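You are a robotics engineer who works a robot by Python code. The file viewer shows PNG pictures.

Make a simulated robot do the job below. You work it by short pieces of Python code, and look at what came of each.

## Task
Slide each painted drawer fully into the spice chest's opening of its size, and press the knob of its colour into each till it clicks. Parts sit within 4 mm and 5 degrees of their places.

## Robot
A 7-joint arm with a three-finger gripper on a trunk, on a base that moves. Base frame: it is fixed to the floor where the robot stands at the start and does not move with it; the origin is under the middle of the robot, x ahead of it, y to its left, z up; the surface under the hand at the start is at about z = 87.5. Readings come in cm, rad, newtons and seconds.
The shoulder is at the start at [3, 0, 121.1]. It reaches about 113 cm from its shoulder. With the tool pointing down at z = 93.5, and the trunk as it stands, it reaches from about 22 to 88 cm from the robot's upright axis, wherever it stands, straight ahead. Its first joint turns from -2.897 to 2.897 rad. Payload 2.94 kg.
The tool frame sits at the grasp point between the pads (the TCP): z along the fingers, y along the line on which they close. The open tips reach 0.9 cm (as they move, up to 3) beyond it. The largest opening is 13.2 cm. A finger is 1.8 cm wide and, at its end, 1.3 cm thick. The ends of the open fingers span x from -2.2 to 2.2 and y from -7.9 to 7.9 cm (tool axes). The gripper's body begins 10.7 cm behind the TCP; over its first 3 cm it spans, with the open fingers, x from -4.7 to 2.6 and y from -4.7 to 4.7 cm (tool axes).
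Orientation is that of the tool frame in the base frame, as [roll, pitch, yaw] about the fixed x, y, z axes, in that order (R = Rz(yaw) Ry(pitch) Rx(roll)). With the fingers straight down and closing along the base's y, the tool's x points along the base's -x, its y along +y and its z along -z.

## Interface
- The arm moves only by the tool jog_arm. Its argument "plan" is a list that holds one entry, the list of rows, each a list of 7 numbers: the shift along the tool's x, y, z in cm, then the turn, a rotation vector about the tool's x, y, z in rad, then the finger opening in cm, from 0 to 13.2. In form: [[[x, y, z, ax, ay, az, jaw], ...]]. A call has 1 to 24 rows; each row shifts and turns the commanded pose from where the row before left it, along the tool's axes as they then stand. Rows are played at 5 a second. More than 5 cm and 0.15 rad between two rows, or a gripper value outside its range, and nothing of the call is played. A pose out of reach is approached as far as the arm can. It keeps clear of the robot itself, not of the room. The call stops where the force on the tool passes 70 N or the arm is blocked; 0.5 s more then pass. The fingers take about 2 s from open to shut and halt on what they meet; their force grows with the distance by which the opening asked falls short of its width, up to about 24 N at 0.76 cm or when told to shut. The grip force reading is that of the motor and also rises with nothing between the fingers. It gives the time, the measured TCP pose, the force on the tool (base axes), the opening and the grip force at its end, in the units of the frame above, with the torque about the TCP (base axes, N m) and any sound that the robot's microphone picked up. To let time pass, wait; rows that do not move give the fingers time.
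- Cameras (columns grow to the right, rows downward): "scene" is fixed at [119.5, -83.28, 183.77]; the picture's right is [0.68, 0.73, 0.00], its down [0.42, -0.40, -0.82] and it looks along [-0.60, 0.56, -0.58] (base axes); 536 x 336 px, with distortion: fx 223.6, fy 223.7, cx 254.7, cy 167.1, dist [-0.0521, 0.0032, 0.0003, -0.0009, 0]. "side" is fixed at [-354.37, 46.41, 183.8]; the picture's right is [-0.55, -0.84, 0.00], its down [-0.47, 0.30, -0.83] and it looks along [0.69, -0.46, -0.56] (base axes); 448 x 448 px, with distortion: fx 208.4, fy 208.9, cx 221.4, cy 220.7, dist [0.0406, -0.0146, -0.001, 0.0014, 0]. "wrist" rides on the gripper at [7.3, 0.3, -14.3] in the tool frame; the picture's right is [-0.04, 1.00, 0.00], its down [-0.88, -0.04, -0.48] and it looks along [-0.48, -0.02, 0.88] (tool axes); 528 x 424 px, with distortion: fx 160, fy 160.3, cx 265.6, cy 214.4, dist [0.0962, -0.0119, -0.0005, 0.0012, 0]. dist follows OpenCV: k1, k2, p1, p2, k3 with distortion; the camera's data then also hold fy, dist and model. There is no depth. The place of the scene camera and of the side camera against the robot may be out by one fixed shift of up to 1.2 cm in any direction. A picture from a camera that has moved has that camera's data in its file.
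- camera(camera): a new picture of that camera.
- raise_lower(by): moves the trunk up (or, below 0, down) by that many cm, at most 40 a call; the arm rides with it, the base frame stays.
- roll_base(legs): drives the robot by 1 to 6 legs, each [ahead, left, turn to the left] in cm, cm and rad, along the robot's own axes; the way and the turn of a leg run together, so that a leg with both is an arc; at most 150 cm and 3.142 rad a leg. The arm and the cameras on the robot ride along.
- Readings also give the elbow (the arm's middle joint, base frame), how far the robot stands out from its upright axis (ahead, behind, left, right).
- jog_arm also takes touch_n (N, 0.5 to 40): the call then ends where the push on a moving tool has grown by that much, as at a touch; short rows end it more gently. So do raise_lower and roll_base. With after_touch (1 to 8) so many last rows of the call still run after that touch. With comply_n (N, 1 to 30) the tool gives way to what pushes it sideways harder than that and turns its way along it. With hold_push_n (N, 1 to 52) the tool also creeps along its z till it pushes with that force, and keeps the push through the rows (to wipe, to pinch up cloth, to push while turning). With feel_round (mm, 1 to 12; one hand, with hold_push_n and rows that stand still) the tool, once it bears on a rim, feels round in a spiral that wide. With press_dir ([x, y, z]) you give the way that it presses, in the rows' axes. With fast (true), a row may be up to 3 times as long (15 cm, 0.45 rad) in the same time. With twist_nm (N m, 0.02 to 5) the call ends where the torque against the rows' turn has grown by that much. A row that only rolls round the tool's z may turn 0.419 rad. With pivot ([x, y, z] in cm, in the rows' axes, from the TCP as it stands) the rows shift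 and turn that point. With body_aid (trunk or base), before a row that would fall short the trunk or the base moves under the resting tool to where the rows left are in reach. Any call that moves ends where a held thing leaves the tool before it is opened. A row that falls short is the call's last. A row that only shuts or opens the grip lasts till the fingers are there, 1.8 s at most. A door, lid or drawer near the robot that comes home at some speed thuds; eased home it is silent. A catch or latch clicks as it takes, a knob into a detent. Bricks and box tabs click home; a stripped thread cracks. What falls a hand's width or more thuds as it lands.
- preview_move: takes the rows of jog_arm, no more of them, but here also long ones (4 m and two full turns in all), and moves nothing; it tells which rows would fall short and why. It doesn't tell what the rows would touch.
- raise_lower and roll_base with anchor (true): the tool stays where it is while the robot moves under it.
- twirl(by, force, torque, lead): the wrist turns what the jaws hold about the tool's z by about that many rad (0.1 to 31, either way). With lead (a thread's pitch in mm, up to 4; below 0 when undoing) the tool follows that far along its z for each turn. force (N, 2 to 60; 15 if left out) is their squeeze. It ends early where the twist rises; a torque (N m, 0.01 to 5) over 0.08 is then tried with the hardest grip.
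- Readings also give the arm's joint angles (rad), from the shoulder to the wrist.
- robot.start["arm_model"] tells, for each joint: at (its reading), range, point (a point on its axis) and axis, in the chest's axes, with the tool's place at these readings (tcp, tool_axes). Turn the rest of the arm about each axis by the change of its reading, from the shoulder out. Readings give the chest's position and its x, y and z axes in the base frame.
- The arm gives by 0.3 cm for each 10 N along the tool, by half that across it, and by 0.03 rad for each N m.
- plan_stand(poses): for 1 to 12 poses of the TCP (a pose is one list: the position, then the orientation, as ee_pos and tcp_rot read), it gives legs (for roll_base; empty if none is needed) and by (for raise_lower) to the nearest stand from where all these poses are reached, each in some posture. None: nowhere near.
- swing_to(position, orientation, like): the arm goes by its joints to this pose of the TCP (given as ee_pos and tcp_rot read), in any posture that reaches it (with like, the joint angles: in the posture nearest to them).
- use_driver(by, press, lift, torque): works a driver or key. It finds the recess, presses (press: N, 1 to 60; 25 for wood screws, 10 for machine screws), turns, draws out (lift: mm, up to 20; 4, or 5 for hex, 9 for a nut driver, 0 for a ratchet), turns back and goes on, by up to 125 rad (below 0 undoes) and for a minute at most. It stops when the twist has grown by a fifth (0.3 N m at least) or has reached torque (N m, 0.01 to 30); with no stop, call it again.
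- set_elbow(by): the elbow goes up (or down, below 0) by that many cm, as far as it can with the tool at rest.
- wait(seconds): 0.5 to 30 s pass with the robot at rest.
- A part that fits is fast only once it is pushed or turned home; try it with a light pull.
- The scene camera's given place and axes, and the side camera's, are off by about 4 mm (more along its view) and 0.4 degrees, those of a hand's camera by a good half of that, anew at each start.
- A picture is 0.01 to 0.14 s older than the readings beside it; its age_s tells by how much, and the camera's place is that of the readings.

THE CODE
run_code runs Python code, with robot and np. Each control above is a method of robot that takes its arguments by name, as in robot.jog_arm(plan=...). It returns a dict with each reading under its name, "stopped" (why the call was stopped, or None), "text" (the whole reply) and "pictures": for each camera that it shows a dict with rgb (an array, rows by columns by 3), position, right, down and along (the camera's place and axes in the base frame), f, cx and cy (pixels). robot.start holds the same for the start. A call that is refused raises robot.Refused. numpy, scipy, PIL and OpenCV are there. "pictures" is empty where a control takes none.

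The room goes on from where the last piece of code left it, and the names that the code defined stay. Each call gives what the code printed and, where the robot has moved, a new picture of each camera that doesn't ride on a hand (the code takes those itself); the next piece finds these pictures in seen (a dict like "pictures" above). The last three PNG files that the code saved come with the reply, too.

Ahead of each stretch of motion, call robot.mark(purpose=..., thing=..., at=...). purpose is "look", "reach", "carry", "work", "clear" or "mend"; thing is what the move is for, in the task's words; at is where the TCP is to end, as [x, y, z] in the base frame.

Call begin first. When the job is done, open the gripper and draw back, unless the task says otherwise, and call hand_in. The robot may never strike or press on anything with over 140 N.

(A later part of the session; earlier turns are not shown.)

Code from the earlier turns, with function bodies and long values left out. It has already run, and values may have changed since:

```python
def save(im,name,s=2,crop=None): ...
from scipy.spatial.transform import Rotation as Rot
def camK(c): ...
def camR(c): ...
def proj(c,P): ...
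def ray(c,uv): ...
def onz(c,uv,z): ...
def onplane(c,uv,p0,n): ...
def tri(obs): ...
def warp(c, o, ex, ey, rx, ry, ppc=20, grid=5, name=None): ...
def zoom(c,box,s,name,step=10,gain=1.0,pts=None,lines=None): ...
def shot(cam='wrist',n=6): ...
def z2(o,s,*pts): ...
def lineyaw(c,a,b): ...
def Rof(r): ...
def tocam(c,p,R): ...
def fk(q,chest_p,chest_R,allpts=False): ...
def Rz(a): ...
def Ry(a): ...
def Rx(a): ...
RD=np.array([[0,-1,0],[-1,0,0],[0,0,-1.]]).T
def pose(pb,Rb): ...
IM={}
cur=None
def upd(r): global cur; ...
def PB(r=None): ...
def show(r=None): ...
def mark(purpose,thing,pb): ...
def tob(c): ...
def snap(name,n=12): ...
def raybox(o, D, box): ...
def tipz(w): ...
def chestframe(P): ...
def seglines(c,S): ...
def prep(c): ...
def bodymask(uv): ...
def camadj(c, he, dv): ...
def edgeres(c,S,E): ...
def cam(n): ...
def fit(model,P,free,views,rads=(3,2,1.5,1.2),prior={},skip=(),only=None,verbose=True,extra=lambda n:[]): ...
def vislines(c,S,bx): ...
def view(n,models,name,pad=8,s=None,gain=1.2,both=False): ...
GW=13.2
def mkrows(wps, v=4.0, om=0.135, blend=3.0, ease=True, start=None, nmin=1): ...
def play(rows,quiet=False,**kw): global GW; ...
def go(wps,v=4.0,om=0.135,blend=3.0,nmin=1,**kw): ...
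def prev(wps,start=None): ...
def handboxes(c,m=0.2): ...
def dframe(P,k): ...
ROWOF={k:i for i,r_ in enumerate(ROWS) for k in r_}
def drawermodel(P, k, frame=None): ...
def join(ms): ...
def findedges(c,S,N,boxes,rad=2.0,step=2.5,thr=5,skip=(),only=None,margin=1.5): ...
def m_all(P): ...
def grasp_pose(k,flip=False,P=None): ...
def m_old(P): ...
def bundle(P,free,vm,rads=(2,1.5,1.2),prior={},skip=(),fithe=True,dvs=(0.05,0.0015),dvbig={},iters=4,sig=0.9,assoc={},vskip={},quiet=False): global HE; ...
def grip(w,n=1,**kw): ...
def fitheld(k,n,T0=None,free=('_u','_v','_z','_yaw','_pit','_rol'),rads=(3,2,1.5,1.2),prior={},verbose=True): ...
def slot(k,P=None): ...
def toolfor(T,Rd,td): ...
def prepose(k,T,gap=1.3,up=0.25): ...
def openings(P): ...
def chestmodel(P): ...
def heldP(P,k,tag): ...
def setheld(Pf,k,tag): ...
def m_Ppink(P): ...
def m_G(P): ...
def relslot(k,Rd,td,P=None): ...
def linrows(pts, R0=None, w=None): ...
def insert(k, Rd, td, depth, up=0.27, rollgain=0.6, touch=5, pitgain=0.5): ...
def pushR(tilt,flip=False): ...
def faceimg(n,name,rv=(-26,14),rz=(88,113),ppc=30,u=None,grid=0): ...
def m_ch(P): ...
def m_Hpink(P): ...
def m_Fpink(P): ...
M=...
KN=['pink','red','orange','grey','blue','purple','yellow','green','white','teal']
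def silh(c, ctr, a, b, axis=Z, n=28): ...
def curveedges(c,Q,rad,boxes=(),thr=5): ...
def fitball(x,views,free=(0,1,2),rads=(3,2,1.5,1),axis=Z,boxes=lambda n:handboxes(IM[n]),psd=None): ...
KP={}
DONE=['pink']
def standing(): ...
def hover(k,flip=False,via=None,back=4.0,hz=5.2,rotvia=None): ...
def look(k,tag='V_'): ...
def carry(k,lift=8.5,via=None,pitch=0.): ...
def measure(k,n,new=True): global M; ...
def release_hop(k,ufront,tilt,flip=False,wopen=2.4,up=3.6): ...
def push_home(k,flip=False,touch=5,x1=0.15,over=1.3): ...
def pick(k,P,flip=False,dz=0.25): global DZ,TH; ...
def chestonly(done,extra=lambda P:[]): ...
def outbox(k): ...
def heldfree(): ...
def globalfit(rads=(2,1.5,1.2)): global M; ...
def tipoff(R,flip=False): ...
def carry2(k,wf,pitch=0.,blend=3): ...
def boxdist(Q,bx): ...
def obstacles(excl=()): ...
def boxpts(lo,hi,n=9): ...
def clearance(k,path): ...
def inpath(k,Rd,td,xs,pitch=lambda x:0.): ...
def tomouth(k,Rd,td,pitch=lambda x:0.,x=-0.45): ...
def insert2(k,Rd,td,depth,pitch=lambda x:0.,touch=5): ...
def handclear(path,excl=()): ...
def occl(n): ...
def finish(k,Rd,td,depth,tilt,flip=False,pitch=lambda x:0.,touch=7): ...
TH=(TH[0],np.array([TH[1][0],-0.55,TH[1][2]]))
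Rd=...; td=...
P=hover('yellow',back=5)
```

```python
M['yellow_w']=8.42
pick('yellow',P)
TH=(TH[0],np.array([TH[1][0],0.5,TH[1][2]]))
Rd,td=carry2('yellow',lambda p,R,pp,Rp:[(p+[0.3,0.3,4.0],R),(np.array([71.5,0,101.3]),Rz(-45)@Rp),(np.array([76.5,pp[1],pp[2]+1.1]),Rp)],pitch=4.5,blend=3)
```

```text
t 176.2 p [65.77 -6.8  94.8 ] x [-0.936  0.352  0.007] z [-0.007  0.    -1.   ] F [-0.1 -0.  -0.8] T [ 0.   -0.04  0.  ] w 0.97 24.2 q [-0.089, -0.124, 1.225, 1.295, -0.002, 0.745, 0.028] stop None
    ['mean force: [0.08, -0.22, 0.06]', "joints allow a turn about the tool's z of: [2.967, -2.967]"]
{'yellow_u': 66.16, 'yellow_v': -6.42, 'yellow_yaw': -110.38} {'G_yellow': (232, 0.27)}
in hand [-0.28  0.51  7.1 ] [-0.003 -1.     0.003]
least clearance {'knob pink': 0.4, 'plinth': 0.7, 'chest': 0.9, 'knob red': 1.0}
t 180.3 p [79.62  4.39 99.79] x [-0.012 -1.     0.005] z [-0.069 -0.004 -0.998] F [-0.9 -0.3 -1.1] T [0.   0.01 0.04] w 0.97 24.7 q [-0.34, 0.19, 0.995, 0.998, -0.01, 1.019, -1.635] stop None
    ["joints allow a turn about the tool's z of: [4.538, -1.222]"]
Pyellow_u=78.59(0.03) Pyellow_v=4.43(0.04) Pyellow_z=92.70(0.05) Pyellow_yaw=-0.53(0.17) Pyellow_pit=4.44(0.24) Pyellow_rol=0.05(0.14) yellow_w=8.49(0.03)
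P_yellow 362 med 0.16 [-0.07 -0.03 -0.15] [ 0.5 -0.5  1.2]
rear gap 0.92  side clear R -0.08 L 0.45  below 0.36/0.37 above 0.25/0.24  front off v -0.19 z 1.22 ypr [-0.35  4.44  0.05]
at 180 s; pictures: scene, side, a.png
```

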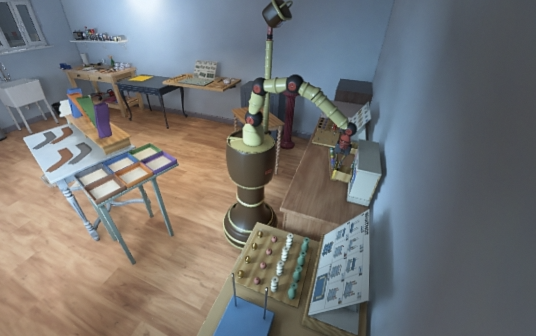

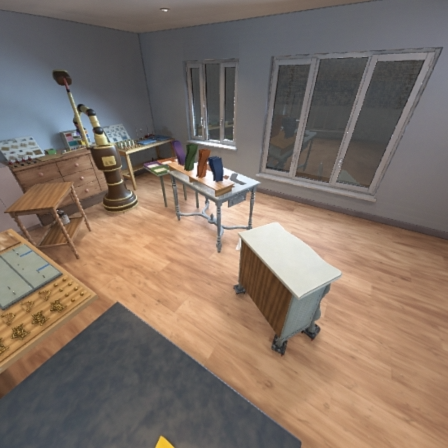

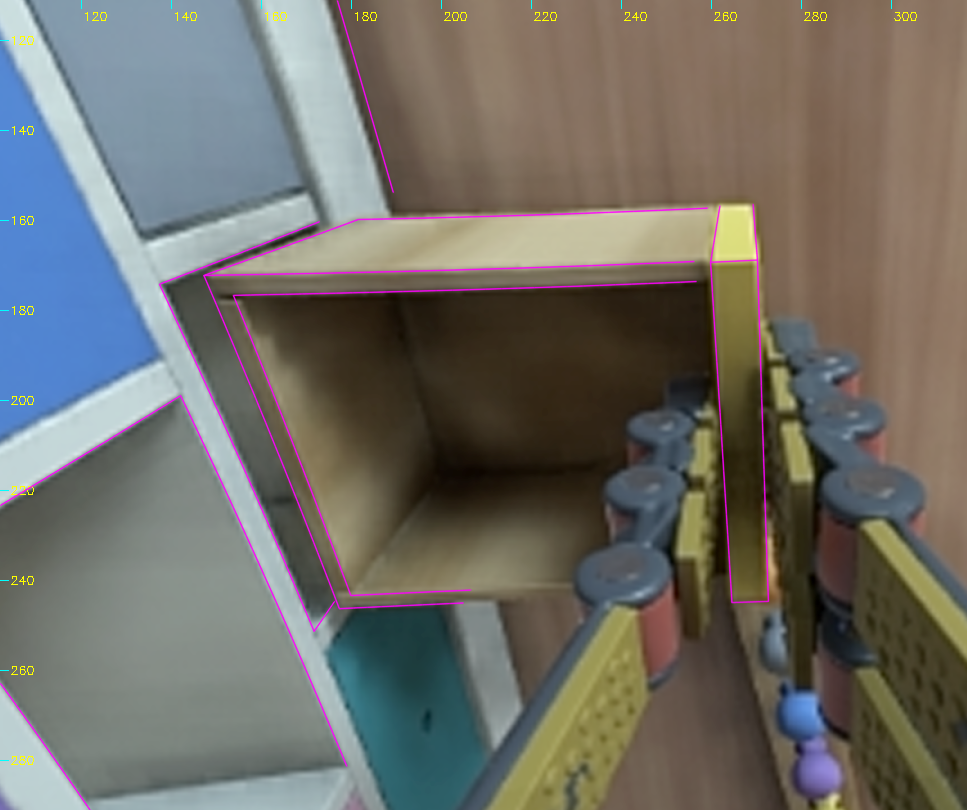

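```python
Rd,td=tomouth('yellow',Rd,td,pitch=lambda x:4.5,x=-0.58)
```

```text
t 181.2 p [79.93  4.49 99.66] x [-0.004 -1.     0.007] z [-0.074 -0.007 -0.997] F [-0.2  1.  -1.3] T [ 0.04  0.05 -0.01] w 0.97 24.0 q [-0.344, 0.209, 0.986, 0.984, -0.012, 1.028, -1.639] stop None
    ["joints allow a turn about the tool's z of: [4.538, -1.222]"]
Pyellow_u=78.93(0.03) Pyellow_v=4.56(0.04) Pyellow_z=92.56(0.05) Pyellow_yaw=0.00(0.17) Pyellow_pit=4.77(0.24) Pyellow_rol=-0.07(0.14) yellow_w=8.50(0.03)
Q_yellow 364 med 0.14 [-0.06 -0.14 -0.04] [ 1.   0.1 -0. ]
rear gap 0.57  side clear R 0.15 L 0.20  below 0.17/0.16 above 0.44/0.45  front off v -0.06 z 1.08 ypr [ 0.19  4.77 -0.07]
at 181 s; pictures: scene, side, a.png
```

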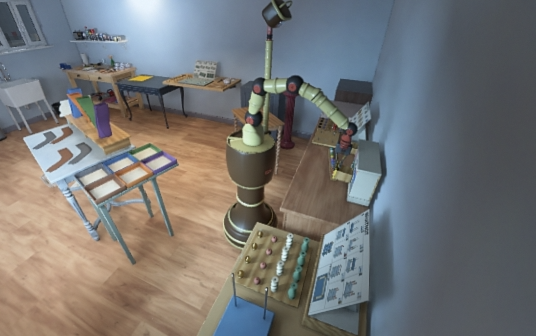

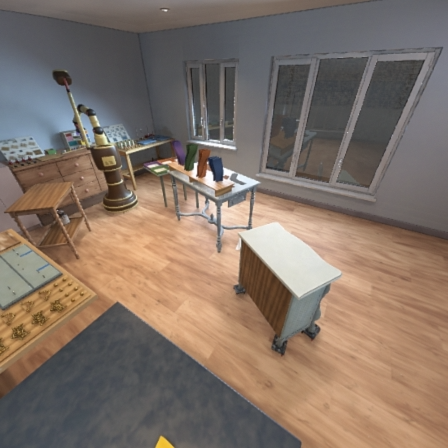

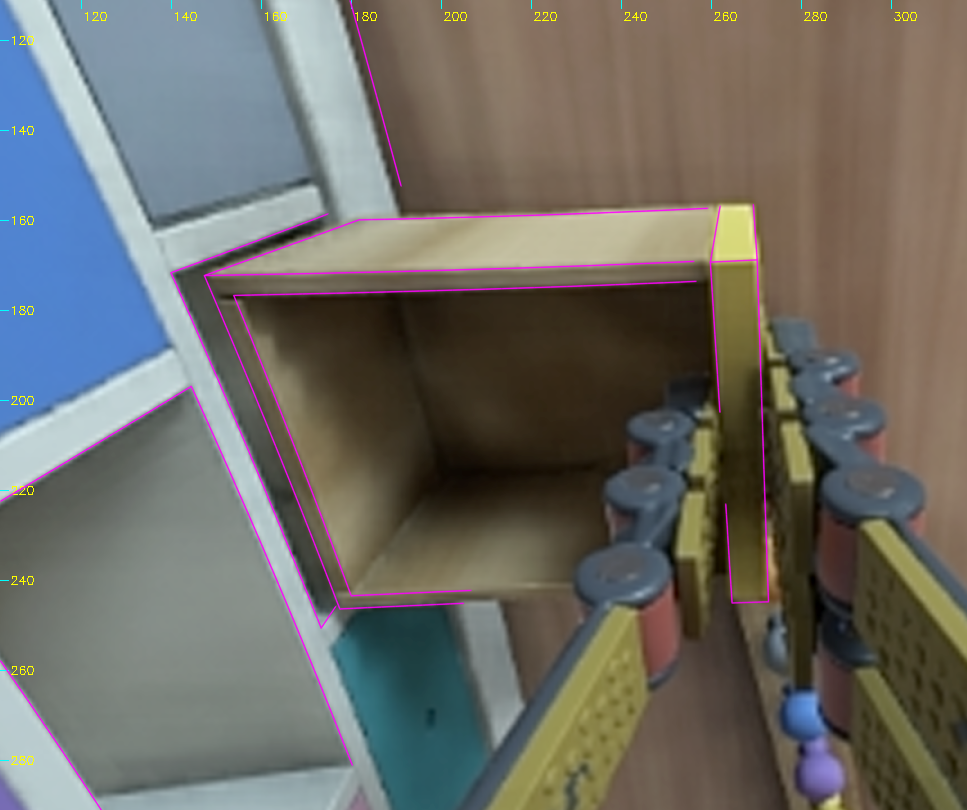

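```python
finish('yellow',Rd,td,5.1,35,pitch=lambda x:np.interp(x,[0.8,4.9],[4.6,-3.0]))
```

```text
end [85.05  4.53 98.48]
t 184.3 p [84.86  4.47 98.46] x [-0.012 -1.     0.006] z [ 0.06  -0.007 -0.998] F [-0.1  0.2  0.9] T [0.03 0.03 0.04] w 0.97 24.0 q [-0.346, 0.25, 1.004, 0.918, -0.003, 0.904, -1.635] stop None
    ["joints allow a turn about the tool's z of: [4.538, -1.222]"]
t 187.4 p [80.47  4.82 97.39] x [-0.001 -1.     0.002] z [ 0.573 -0.002 -0.819] F [-0.4 -0.1  0.3] T [0.   0.01 0.03] w 0.0 20.5 q [-0.319, -0.309, 1.48, 1.22, 0.398, 0.148, -2.049] stop None
    ["joints allow a turn about the tool's z of: [6.283, -1.047]"]
t 192.0 p [88.67  4.71 97.47] x [-0.001 -1.     0.002] z [ 0.572 -0.002 -0.82 ] F [-2.3 -0.5  0.3] T [-0.01  0.   -0.01] w 0.0 20.1 q [-0.333, -0.014, 1.295, 1.063, 0.265, 0.192, -1.904] stop stopped in row 13: the force on the tool changed by as much as was asked; the commanded pose now lies on the row's line, as far along as the tool got
    ["joints allow a turn about the tool's z of: [6.283, -1.047]", "stopped in row 13: the force on the tool changed by as much as was asked; the commanded pose now lies on the row's line, as far along as the tool got"]
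tip vs face [0.53 0.12 4.08]
at 192 s; pictures: scene, side, a.png, c.png, b.png
```

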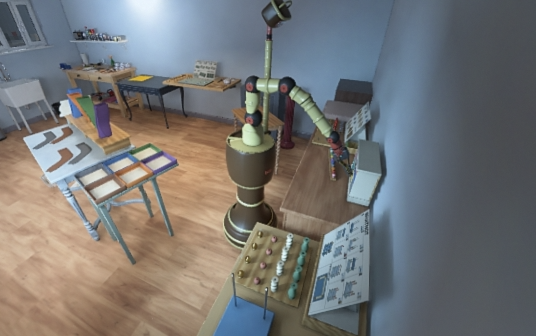

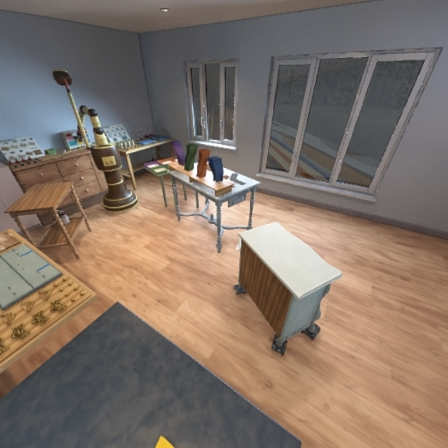

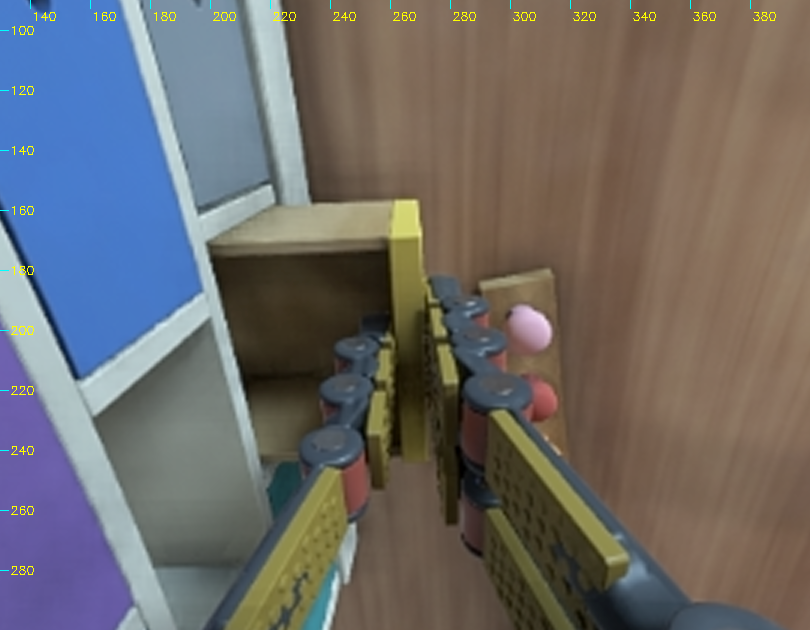

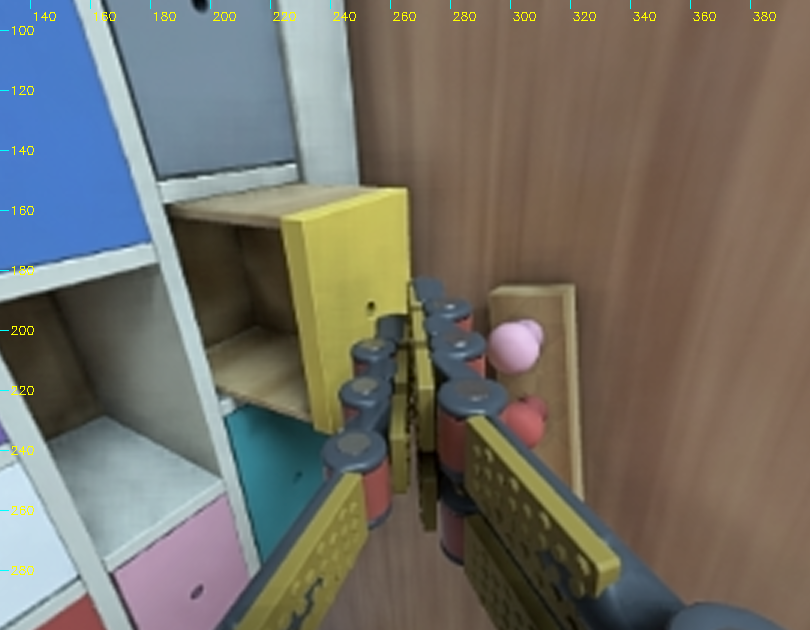

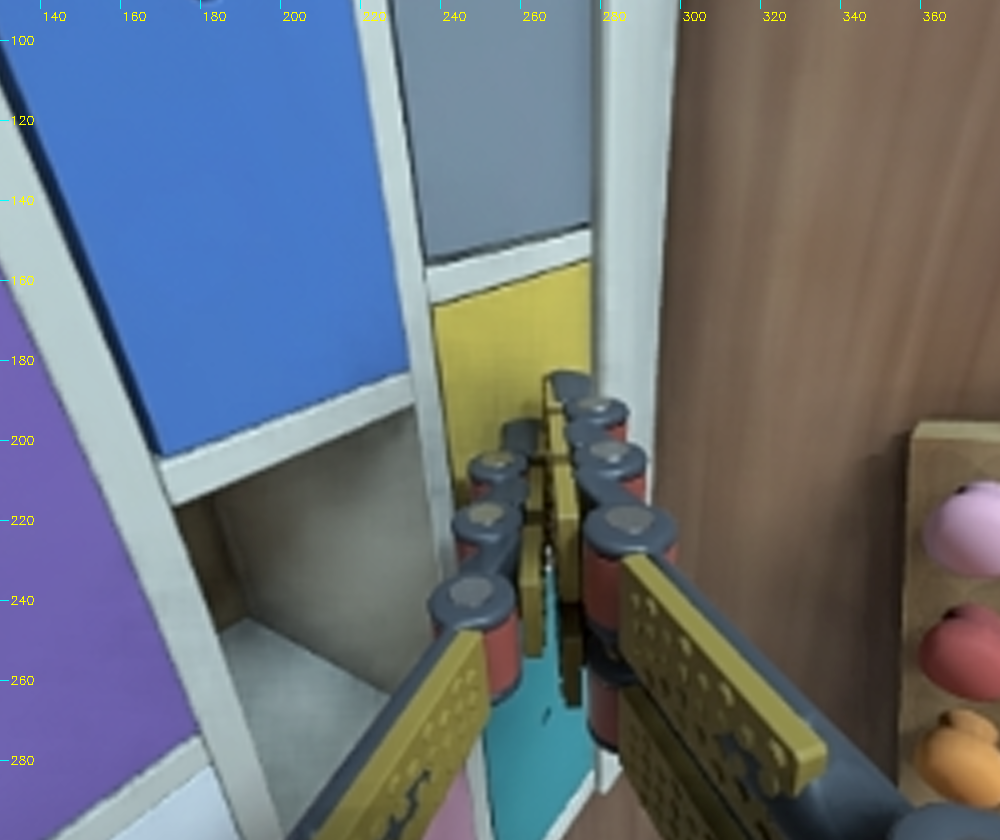

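```python
DONE.append('yellow')
X,e=tri([(cam('W1'),(438.5,126)),(cam('W0'),(483,155.5))]); print('left board corner',X,e)
assert X[1]>59
g,Rg=grasp_pose('green'); p,R=PB()
wps=[(p+[-5.5,1,1.2],R,0.5),(np.array([80.5,32,101.5]),Ry(-12)@Rg,2.5),(g+[0,0,7.5],Rg,3.2),(g+[0,0,5.2],Rg,3.2)]
rows,path=mkrows(wps,blend=4); hc=handclear(path[2:]); print(hc); assert min(hc.values())>1.5
mark('reach','green drawer',g+[0,0,.25]); play(rows); P=look('green')
```

```text
left board corner [83.71704717 62.51682726 87.47917459] [array([-0.48,  0.36]), array([ 0.53, -0.29])]
{'green': 2.3, 'knob pink': 4.3, 'knob red': 4.6, 'knob orange': 4.9}
t 195.4 p [85.12 51.18 98.02] x [ 0.01  -1.    -0.001] z [ 0.002  0.001 -1.   ] F [ 0.9 -0.1  0. ] T [0.03 0.04 0.02] w 3.21 0.0 q [-0.979, 0.766, 0.581, 0.623, 0.002, 1.161, -1.025] stop None
    ["joints allow a turn about the tool's z of: [4.014, -1.92]"]
{'green_u': 84.94, 'green_v': 51.39, 'green_yaw': 0.26} {'V_green': (273, 0.3)}
moved by [ 0.07  0.01 -0.21]
at 195 s; pictures: scene, side, a.png
```

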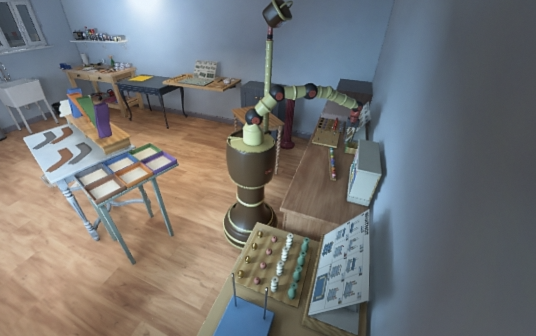

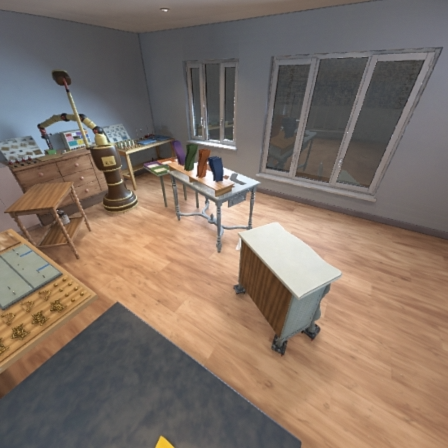

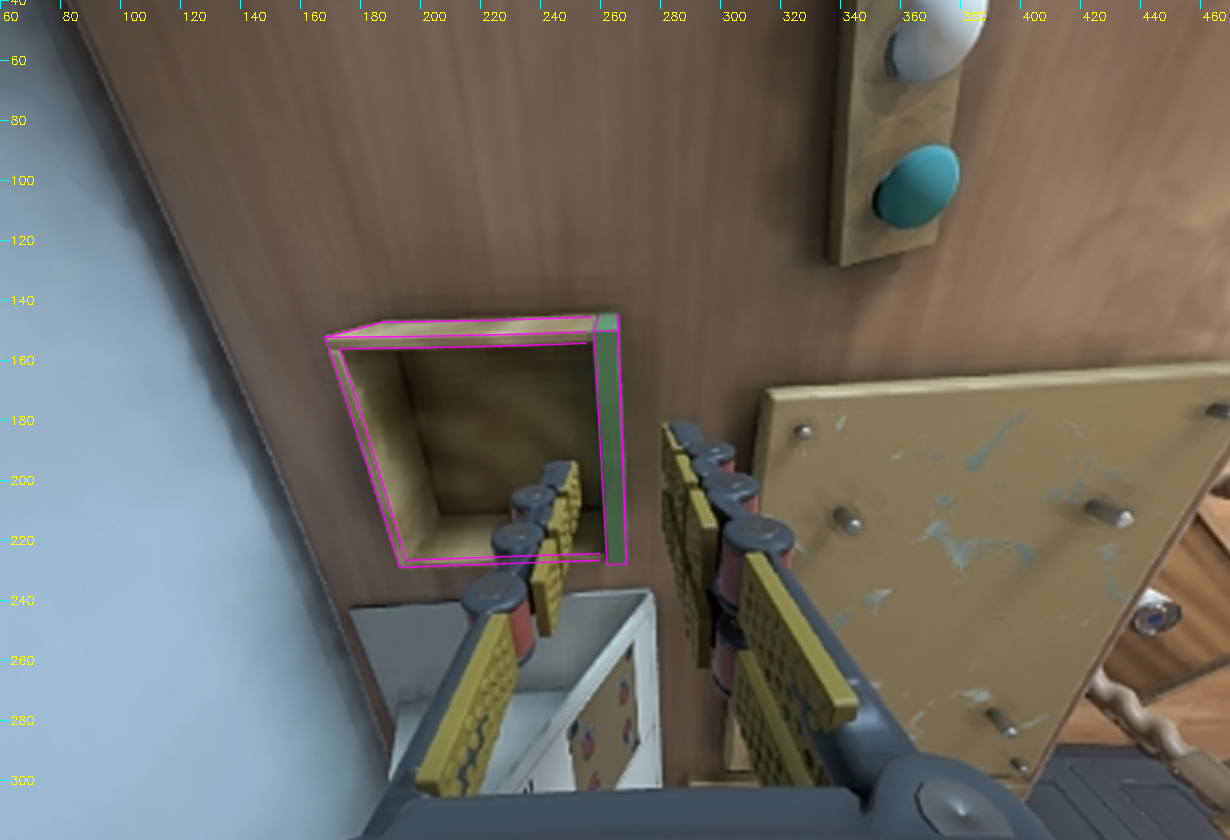

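```python
pick('green',P)
TH=(TH[0],np.array([TH[1][0],0.5,TH[1][2]]))
Rd,td=carry2('green',lambda p,R,pp,Rp:[(p+[0,-0.5,7.5],R),(np.array([75.5,33,104.5]),Rp),(np.array([75.8,pp[1]+2,pp[2]]),Rp)],blend=4)
```

```text
t 197.8 p [85.58 51.5  93.51] x [ 0.001 -1.    -0.002] z [-0.002  0.002 -1.   ] F [-1.3  0.7  1.2] T [-0.03 -0.01 -0.01] w 1.01 23.4 q [-0.979, 0.838, 0.593, 0.578, 0.0, 1.126, -1.016] stop None
    ['mean force: [-0.18, -0.08, 0.01]', "joints allow a turn about the tool's z of: [4.014, -1.92]"]
{'green_u': 85.1, 'green_v': 51.36, 'green_yaw': -0.04} {'G_green': (262, 0.26)}
in hand [0.15 0.47 5.85] [ 0.002 -1.    -0.002]
least clearance {'chest': 1.4, 'cornice': 5.7, 'knob green': 5.8, 'knob yellow': 6.0}
t 202.0 p [ 78.89   7.98 105.66] x [ 0.001 -1.    -0.004] z [-0.002  0.004 -1.   ] F [-0.4 -0.2 -1.6] T [-0.01  0.05  0.  ] w 1.01 23.7 q [-0.394, 0.093, 0.902, 1.15, 0.003, 0.991, -1.602] stop None
    ["joints allow a turn about the tool's z of: [4.538, -1.396]"]
Pgreen_u=78.42(0.04) Pgreen_v=7.85(0.04) Pgreen_z=99.76(0.05) Pgreen_yaw=0.18(0.15) Pgreen_pit=0.44(0.28) Pgreen_rol=0.08(0.14) green_w=10.48(0.05)
P_green 286 med 0.13 [-0.1  -0.09 -0.  ] [ 0.5  0.1 -0.9]
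rear gap 1.31  side clear R 0.47 L -0.12  below 0.27/0.29 above 0.24/0.23  front off v 0.23 z 0.37 ypr [0.37 0.44 0.08]
at 202 s; pictures: scene, side, a.png
```

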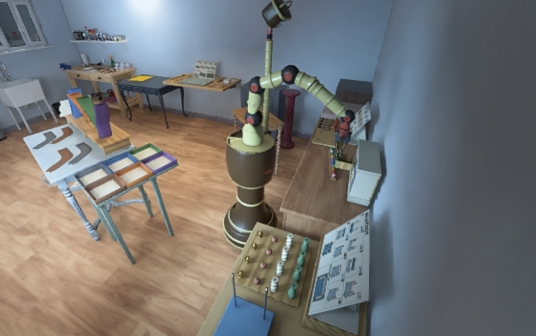

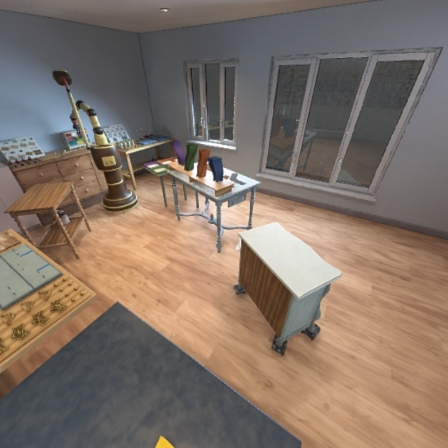

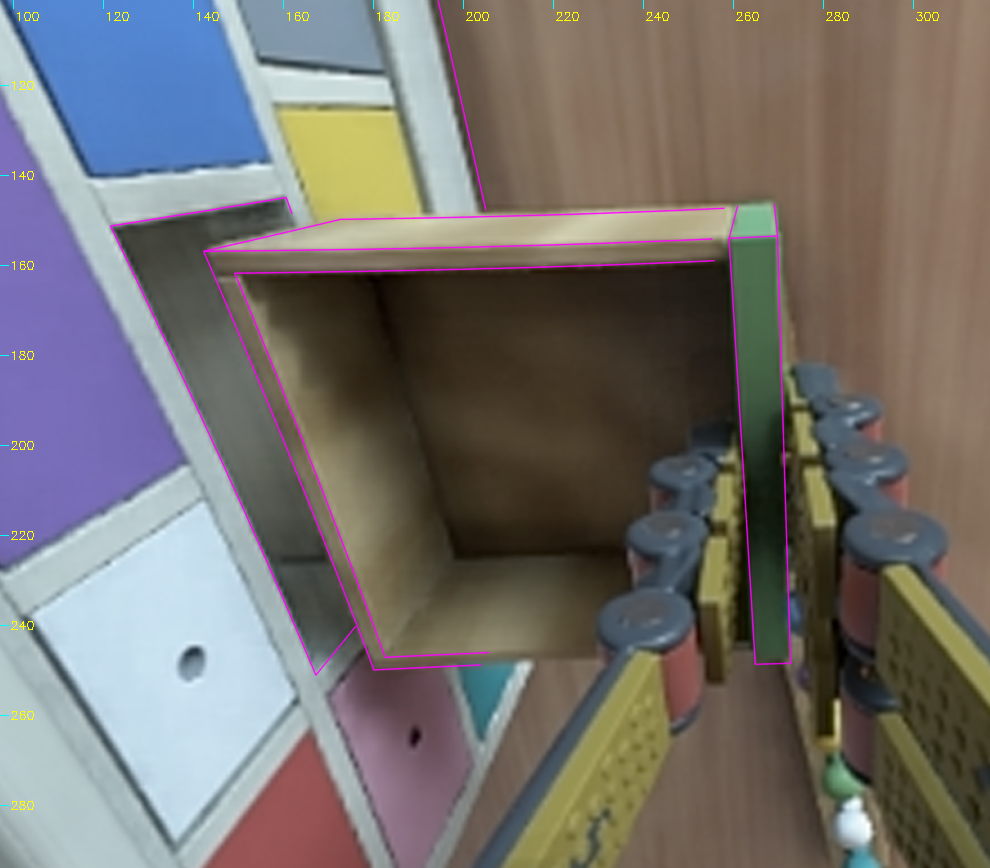

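```python
Rd,td=tomouth('green',Rd,td)
off=((td+Rd@np.array([M['dd'],0,2.5])-slot('green')[1])@slot('green')[0])[1]
if abs(off)<0.14 and not cur['stopped']: finish('green',Rd,td,5.4,35)
```

```text
t 202.9 p [ 79.64   7.58 105.45] x [-0.007 -1.     0.004] z [ 0.011 -0.004 -1.   ] F [ 0.4 -0.7 -0.6] T [-0.    0.02  0.  ] w 1.01 24.7 q [-0.391, 0.099, 0.918, 1.117, -0.002, 0.99, -1.593] stop None
    ["joints allow a turn about the tool's z of: [4.538, -1.396]"]
Pgreen_u=79.20(0.04) Pgreen_v=7.50(0.04) Pgreen_z=99.55(0.05) Pgreen_yaw=-0.40(0.15) Pgreen_pit=-0.34(0.28) Pgreen_rol=-0.33(0.13) green_w=10.52(0.05)
Q_green 282 med 0.12 [-0.1  -0.   -0.02] [ 0.1  0.2 -0.1]
rear gap 0.56  side clear R -0.00 L 0.29  below 0.26/0.19 above 0.26/0.32  front off v -0.12 z 0.16 ypr [-0.22 -0.34 -0.33]
at 203 s; pictures: scene, side, a.png
```

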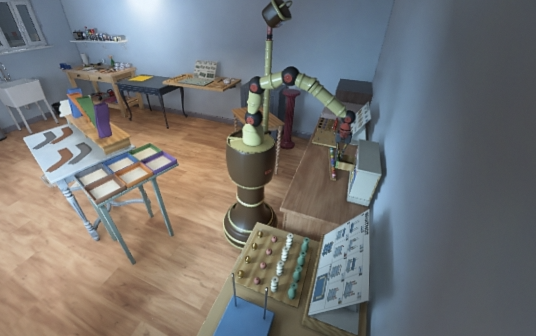

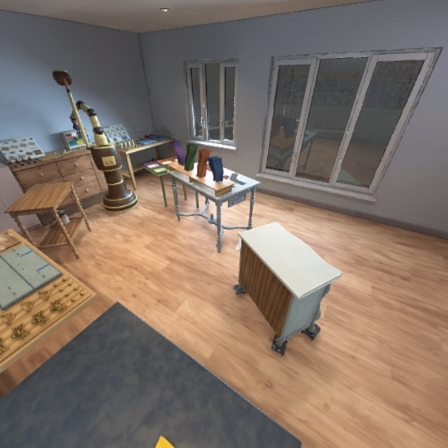

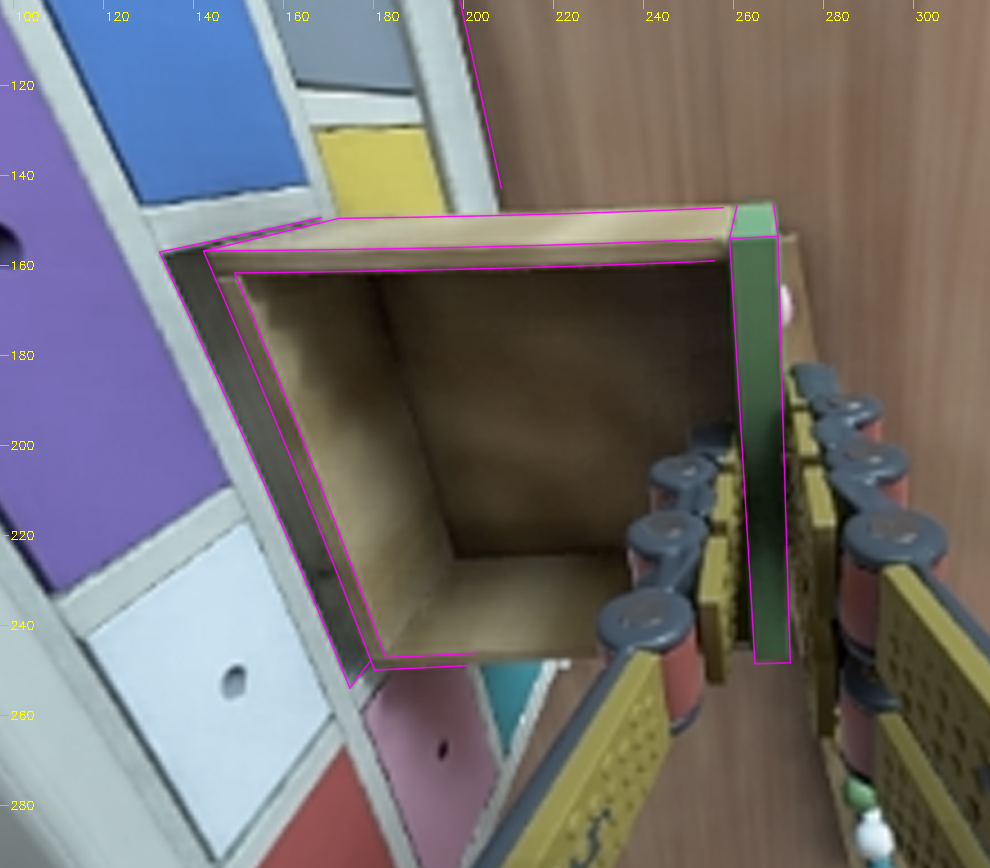

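```python
finish('green',Rd,td+[0,0.03,0],5.4,35)
```

```text
end [ 85.63   7.62 105.53]
t 206.1 p [ 85.6    7.68 105.43] x [ 0.005 -1.    -0.005] z [ 0.004  0.005 -1.   ] F [-1.2  1.1 -1.6] T [0.03 0.05 0.04] w 1.01 24.6 q [-0.389, 0.288, 0.819, 0.955, 0.007, 1.072, -1.611] stop None
    ["joints allow a turn about the tool's z of: [4.538, -1.396]"]
t 208.9 p [ 81.6    7.71 104.18] x [-0.008 -1.     0.005] z [ 0.577 -0.009 -0.817] F [-0.2 -0.5 -0.5] T [-0.03  0.03  0.01] w 0.0 19.9 q [-0.389, -0.25, 1.192, 1.403, 0.061, 0.18, -1.651] stop None
    ["joints allow a turn about the tool's z of: [6.283, -1.222]"]
t 213.1 p [ 88.59   7.82 104.31] x [-0.01  -1.     0.003] z [ 0.572 -0.008 -0.82 ] F [-2.4 -0.4  0.5] T [-0.    0.04 -0.03] w 0.0 19.9 q [-0.394, -0.049, 1.115, 1.216, 0.028, 0.244, -1.614] stop stopped in row 13: the force on the tool changed by as much as was asked; the commanded pose now lies on the row's line, as far along as the tool got
    ["joints allow a turn about the tool's z of: [4.712, -1.396]", "stopped in row 13: the force on the tool changed by as much as was asked; the commanded pose now lies on the row's line, as far along as the tool got"]
tip vs face [0.45 0.2  3.  ]
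at 213 s; pictures: scene, side, a.png, c.png, b.png
```

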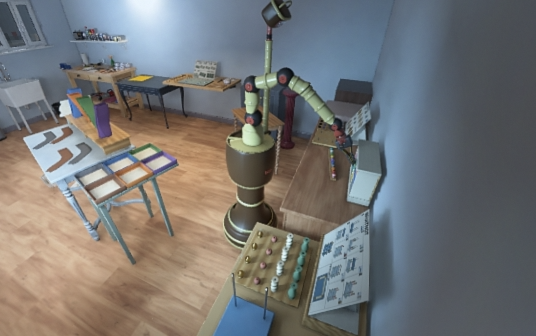

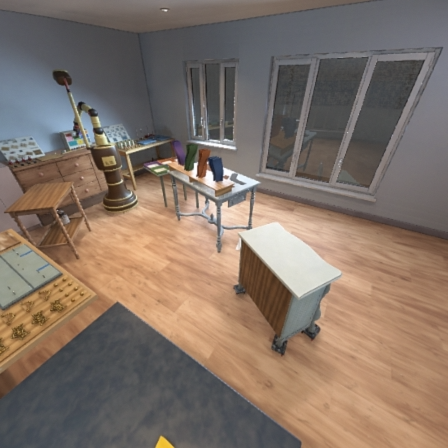

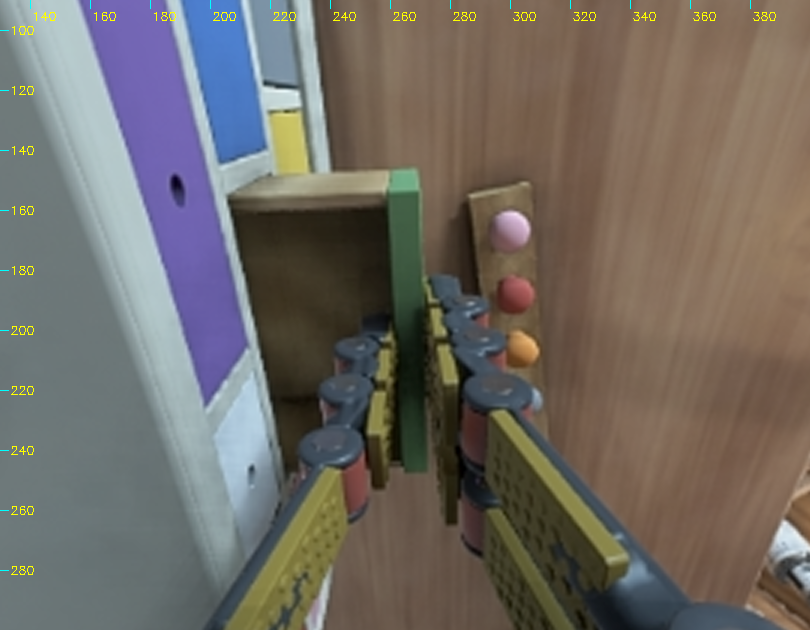

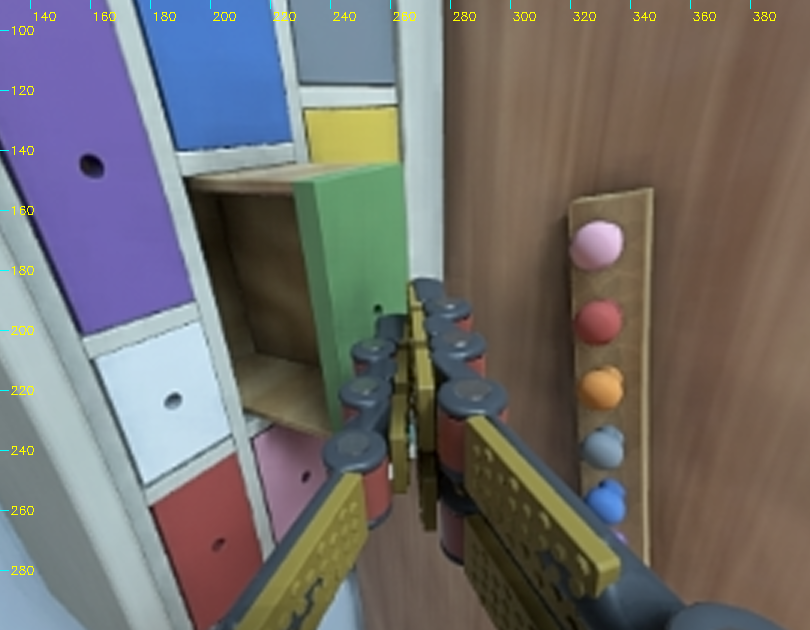

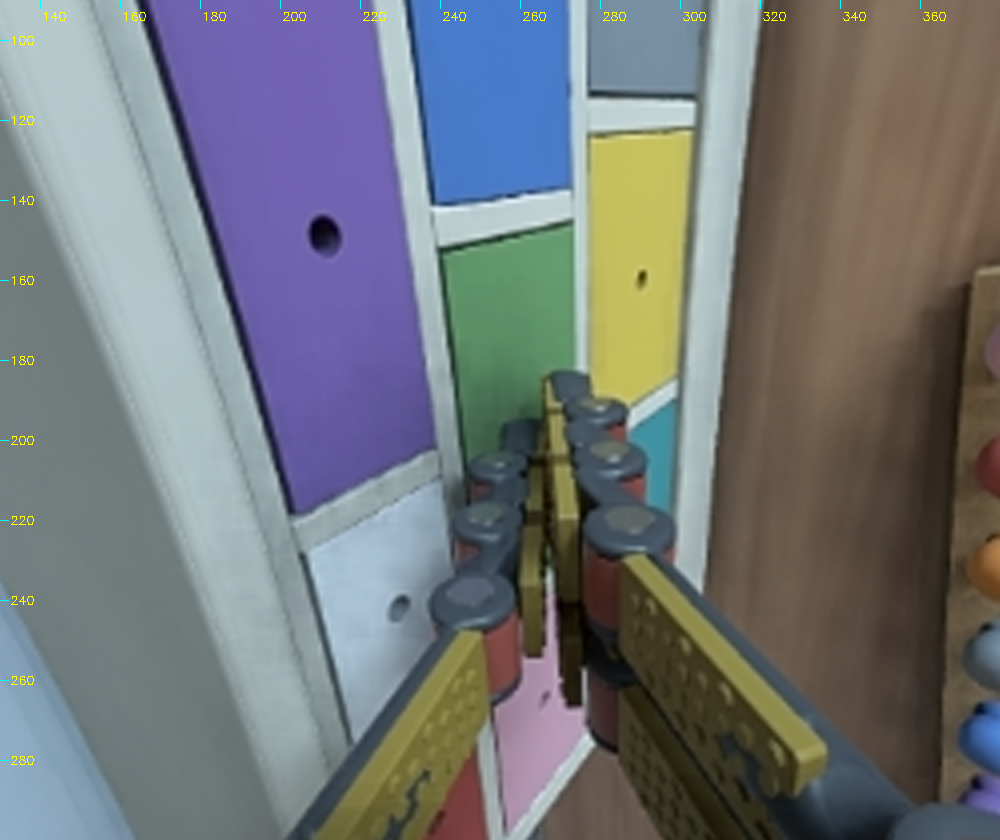

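```python
DONE.append('green')
vs=[n for n in IM if n not in('W0','W1','W2')]
def occl(n):
    b=handboxes(IM[n]); c=IM[n]
    if n[:2] in('P_','I_','G_','Q_'):
        k=n[2:]; w=M[k+'_w']/2+.3; fl=k in('orange','purple','grey','teal','blue')
        b=b+[(c['R'],c['p'],[-w,-0.8 if fl else -10.8,0],[w,10.8 if fl else 0.8,M['dh%d'%ROWOF[k]]+.8])]
    if n[:2]=='H_': b=b+outbox(n[2:])(M)
    return b
for k in KN:
    x=KP[k].copy(); x[2]=90.75; x[3]=1.17; x[4]=0.9
    x,e,n=fitball(x,vs,free=range(3),boxes=occl,rads=(3,2.5,2,1.5)); KP[k]=x; print(k,np.round(x,2),round(e,2),n)
SY=np.degrees(np.arctan2(KP['pink'][0]-KP['teal'][0],KP['teal'][1]-KP['pink'][1])); print('strip yaw',SY)
def hole0(k):
    Rs,ts=slot(k); o=openings(M)[k]; return ts+[0,0,(M['dh%d'%ROWOF[k]]+M['lipt'])/2]
def Rpick(al): return Rz(SY)@RD@Ry(-al)      # knob axis in the tool = (sin al,0,cos al)
def Rins(al,psi): return Rz(M['cyaw'])@Rx(-psi)@Ry(-90)@RD@Ry(-al)
print(np.round(Rpick(20),2),np.round(Rins(20,90),2),np.round(Rins(20,45),2),sep='\n')
def prevtxt(wps):
    p,R=PB(); rows=[]
    for q in wps:
        rows.append([float(x) for x in np.r_[R.T@(np.array(q[0])-p),Rot.from_matrix(R.T@q[1]).as_rotvec(),GW]]); p,R=np.array(q[0],float),q[1]
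    return robot.preview_move(plan=[rows])['text']
for sh in(0,22):
  for psi in(45,90):
    for k in('red','orange','teal','grey'):
        d=np.array([0,-sh,0]); Rp=Rpick(20); Ri=Rins(20,psi); g=KP[k][:3]-2.25*Rp[:,2]+d; h=hole0(k)+[-1.8,0,0]-2.25*Ri[:,2]+d
        print(sh,psi,k,prevtxt([(g+[0,0,7],Rp),(g,Rp),(g+[0,0,6],Rp),(h+[-6,0,0],Ri),(h,Ri),(h+[-6,0,0],Ri),(g+[0,0,7],Rp)])[:300])
```

```text
pink [79.69  6.84 90.73  1.17  0.9 ] 0.29 1200
red [79.08 10.81 90.73  1.17  0.9 ] 0.22 1015
orange [78.45 14.77 90.7   1.17  0.9 ] 0.24 800
grey [77.82 18.72 90.7   1.17  0.9 ] 0.27 660
blue [77.2  22.68 90.7   1.17  0.9 ] 0.31 585
purple [76.6  26.65 90.68  1.17  0.9 ] 0.31 481
yellow [75.99 30.58 90.72  1.17  0.9 ] 0.35 349
green [75.38 34.48 90.7   1.17  0.9 ] 0.3 233
white [74.77 38.45 90.73  1.17  0.9 ] 0.43 214
teal [74.24 42.39 90.88  1.17  0.9 ] 0.29 112
strip yaw 8.716798185488596
[[ 0.14 -0.99 -0.05]
 [-0.93 -0.15  0.34]
 [-0.34  0.   -0.94]]
[[ 0.34 -0.    0.94]
 [-0.   -1.   -0.  ]
 [ 0.94 -0.   -0.34]]
[[ 0.34 -0.    0.94]
 [-0.67 -0.71  0.24]
 [ 0.66 -0.71 -0.24]]
0 45 red would fall short: row 4, 5, 6, 7 (row 4: joint 3, 7 at its end (1 is at the shoulder); short by 4.8 cm and 0.663 rad; another posture of the arm reaches the last pose; with body_aid the robot looks for a place from which the rows are in reach)
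0 45 orange would fall short: row 4, 5, 6, 7 (row 4: joint 3, 7 at its end (1 is at the shoulder); short by 11.5 cm and 0.803 rad; another posture of the arm reaches the last pose; with body_aid the robot looks for a place from which the rows are in reach)
0 45 teal every row is in reach
0 45 grey would fall short: row 4, 5, 6, 7 (row 4: joint 3, 7 at its end (1 is at the shoulder); short by 12.8 cm and 0.873 rad; another posture of the arm reaches the last pose; with body_aid the robot looks for a place from which the rows are in reach)
0 90 red every row is in reach
0 90 orange every row is in reach
0 90 teal would fall short: row 4, 5, 6 (row 4: joint 3, 5 at its end (1 is at the shoulder); short by 0.5 cm and 0.035 rad; another posture of the arm reaches the last pose; with body_aid the robot looks for a place from which the rows are in reach)
0 90 grey would fall short: row 4, 5, 6, 7 (row 4: joint 3, 5 at its end (1 is at the shoulder); short by 7.5 cm and 0.628 rad; another posture of the arm reaches the last pose; with body_aid the robot looks for a place from which the rows are in reach)
22 45 red would fall short: row 4, 5, 6, 7 (row 4: joint 3, 7 at its end (1 is at the shoulder); short by 6.2 cm and 0.873 rad; another posture of the arm reaches the last pose; with body_aid the robot looks for a place from which the rows are in reach)
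22 45 orange would fall short: row 4, 5, 6, 7 (row 4: joint 3, 7 at its end (1 is at the shoulder); short by 13.5 cm and 0.942 rad; another posture of the arm reaches the last pose; with body_aid the robot looks for a place from which the rows are in reach)
22 45 teal would fall short: row 4, 5, 6, 7 (row 4: joint 3, 7 at its end (1 is at the shoulder); short by 14.0 cm and 0.873 rad; another posture of the arm reaches the last pose; with body_aid the robot looks for a place from which the rows are in reach)
22 45 grey would fall short: row 4, 5, 6, 7 (row 4: joint 3, 7 at its end (1 is at the shoulder); short by 14.4 cm and 0.977 rad; another posture of the arm reaches the last pose; with body_aid the robot looks for a place from which the rows are in reach)
22 90 red would fall short: row 4 (row 4: joint 3, 7 at its end (1 is at the shoulder); short by 4.7 cm and 0.768 rad; another posture of the arm reaches the last pose; with body_aid the robot looks for a place from which the rows are in reach)
22 90 orange would fall short: row 4, 5, 6, 7 (row 4: joint 3, 7 at its end (1 is at the shoulder); short by 12.5 cm and 1.03 rad; another posture of the arm reaches the last pose; with body_aid the robot looks for a place from which the rows are in reach)
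22 90 teal would fall short: row 4, 5, 6, 7 (row 4: joint 3 at its end (1 is at the shoulder); short by 9.9 cm and 0.75 rad; another posture of the arm reaches the last pose; with body_aid the robot looks for a place from which the rows are in reach)
22 90 grey would fall short: row 4, 5, 6, 7 (row 4: joint 3, 7 at its end (1 is at the shoulder); short by 12.7 cm and 1.047 rad; another posture of the arm reaches the last pose; with body_aid the robot looks for a place from which the rows are in reach)
at 213 s; pictures: scene, side
```

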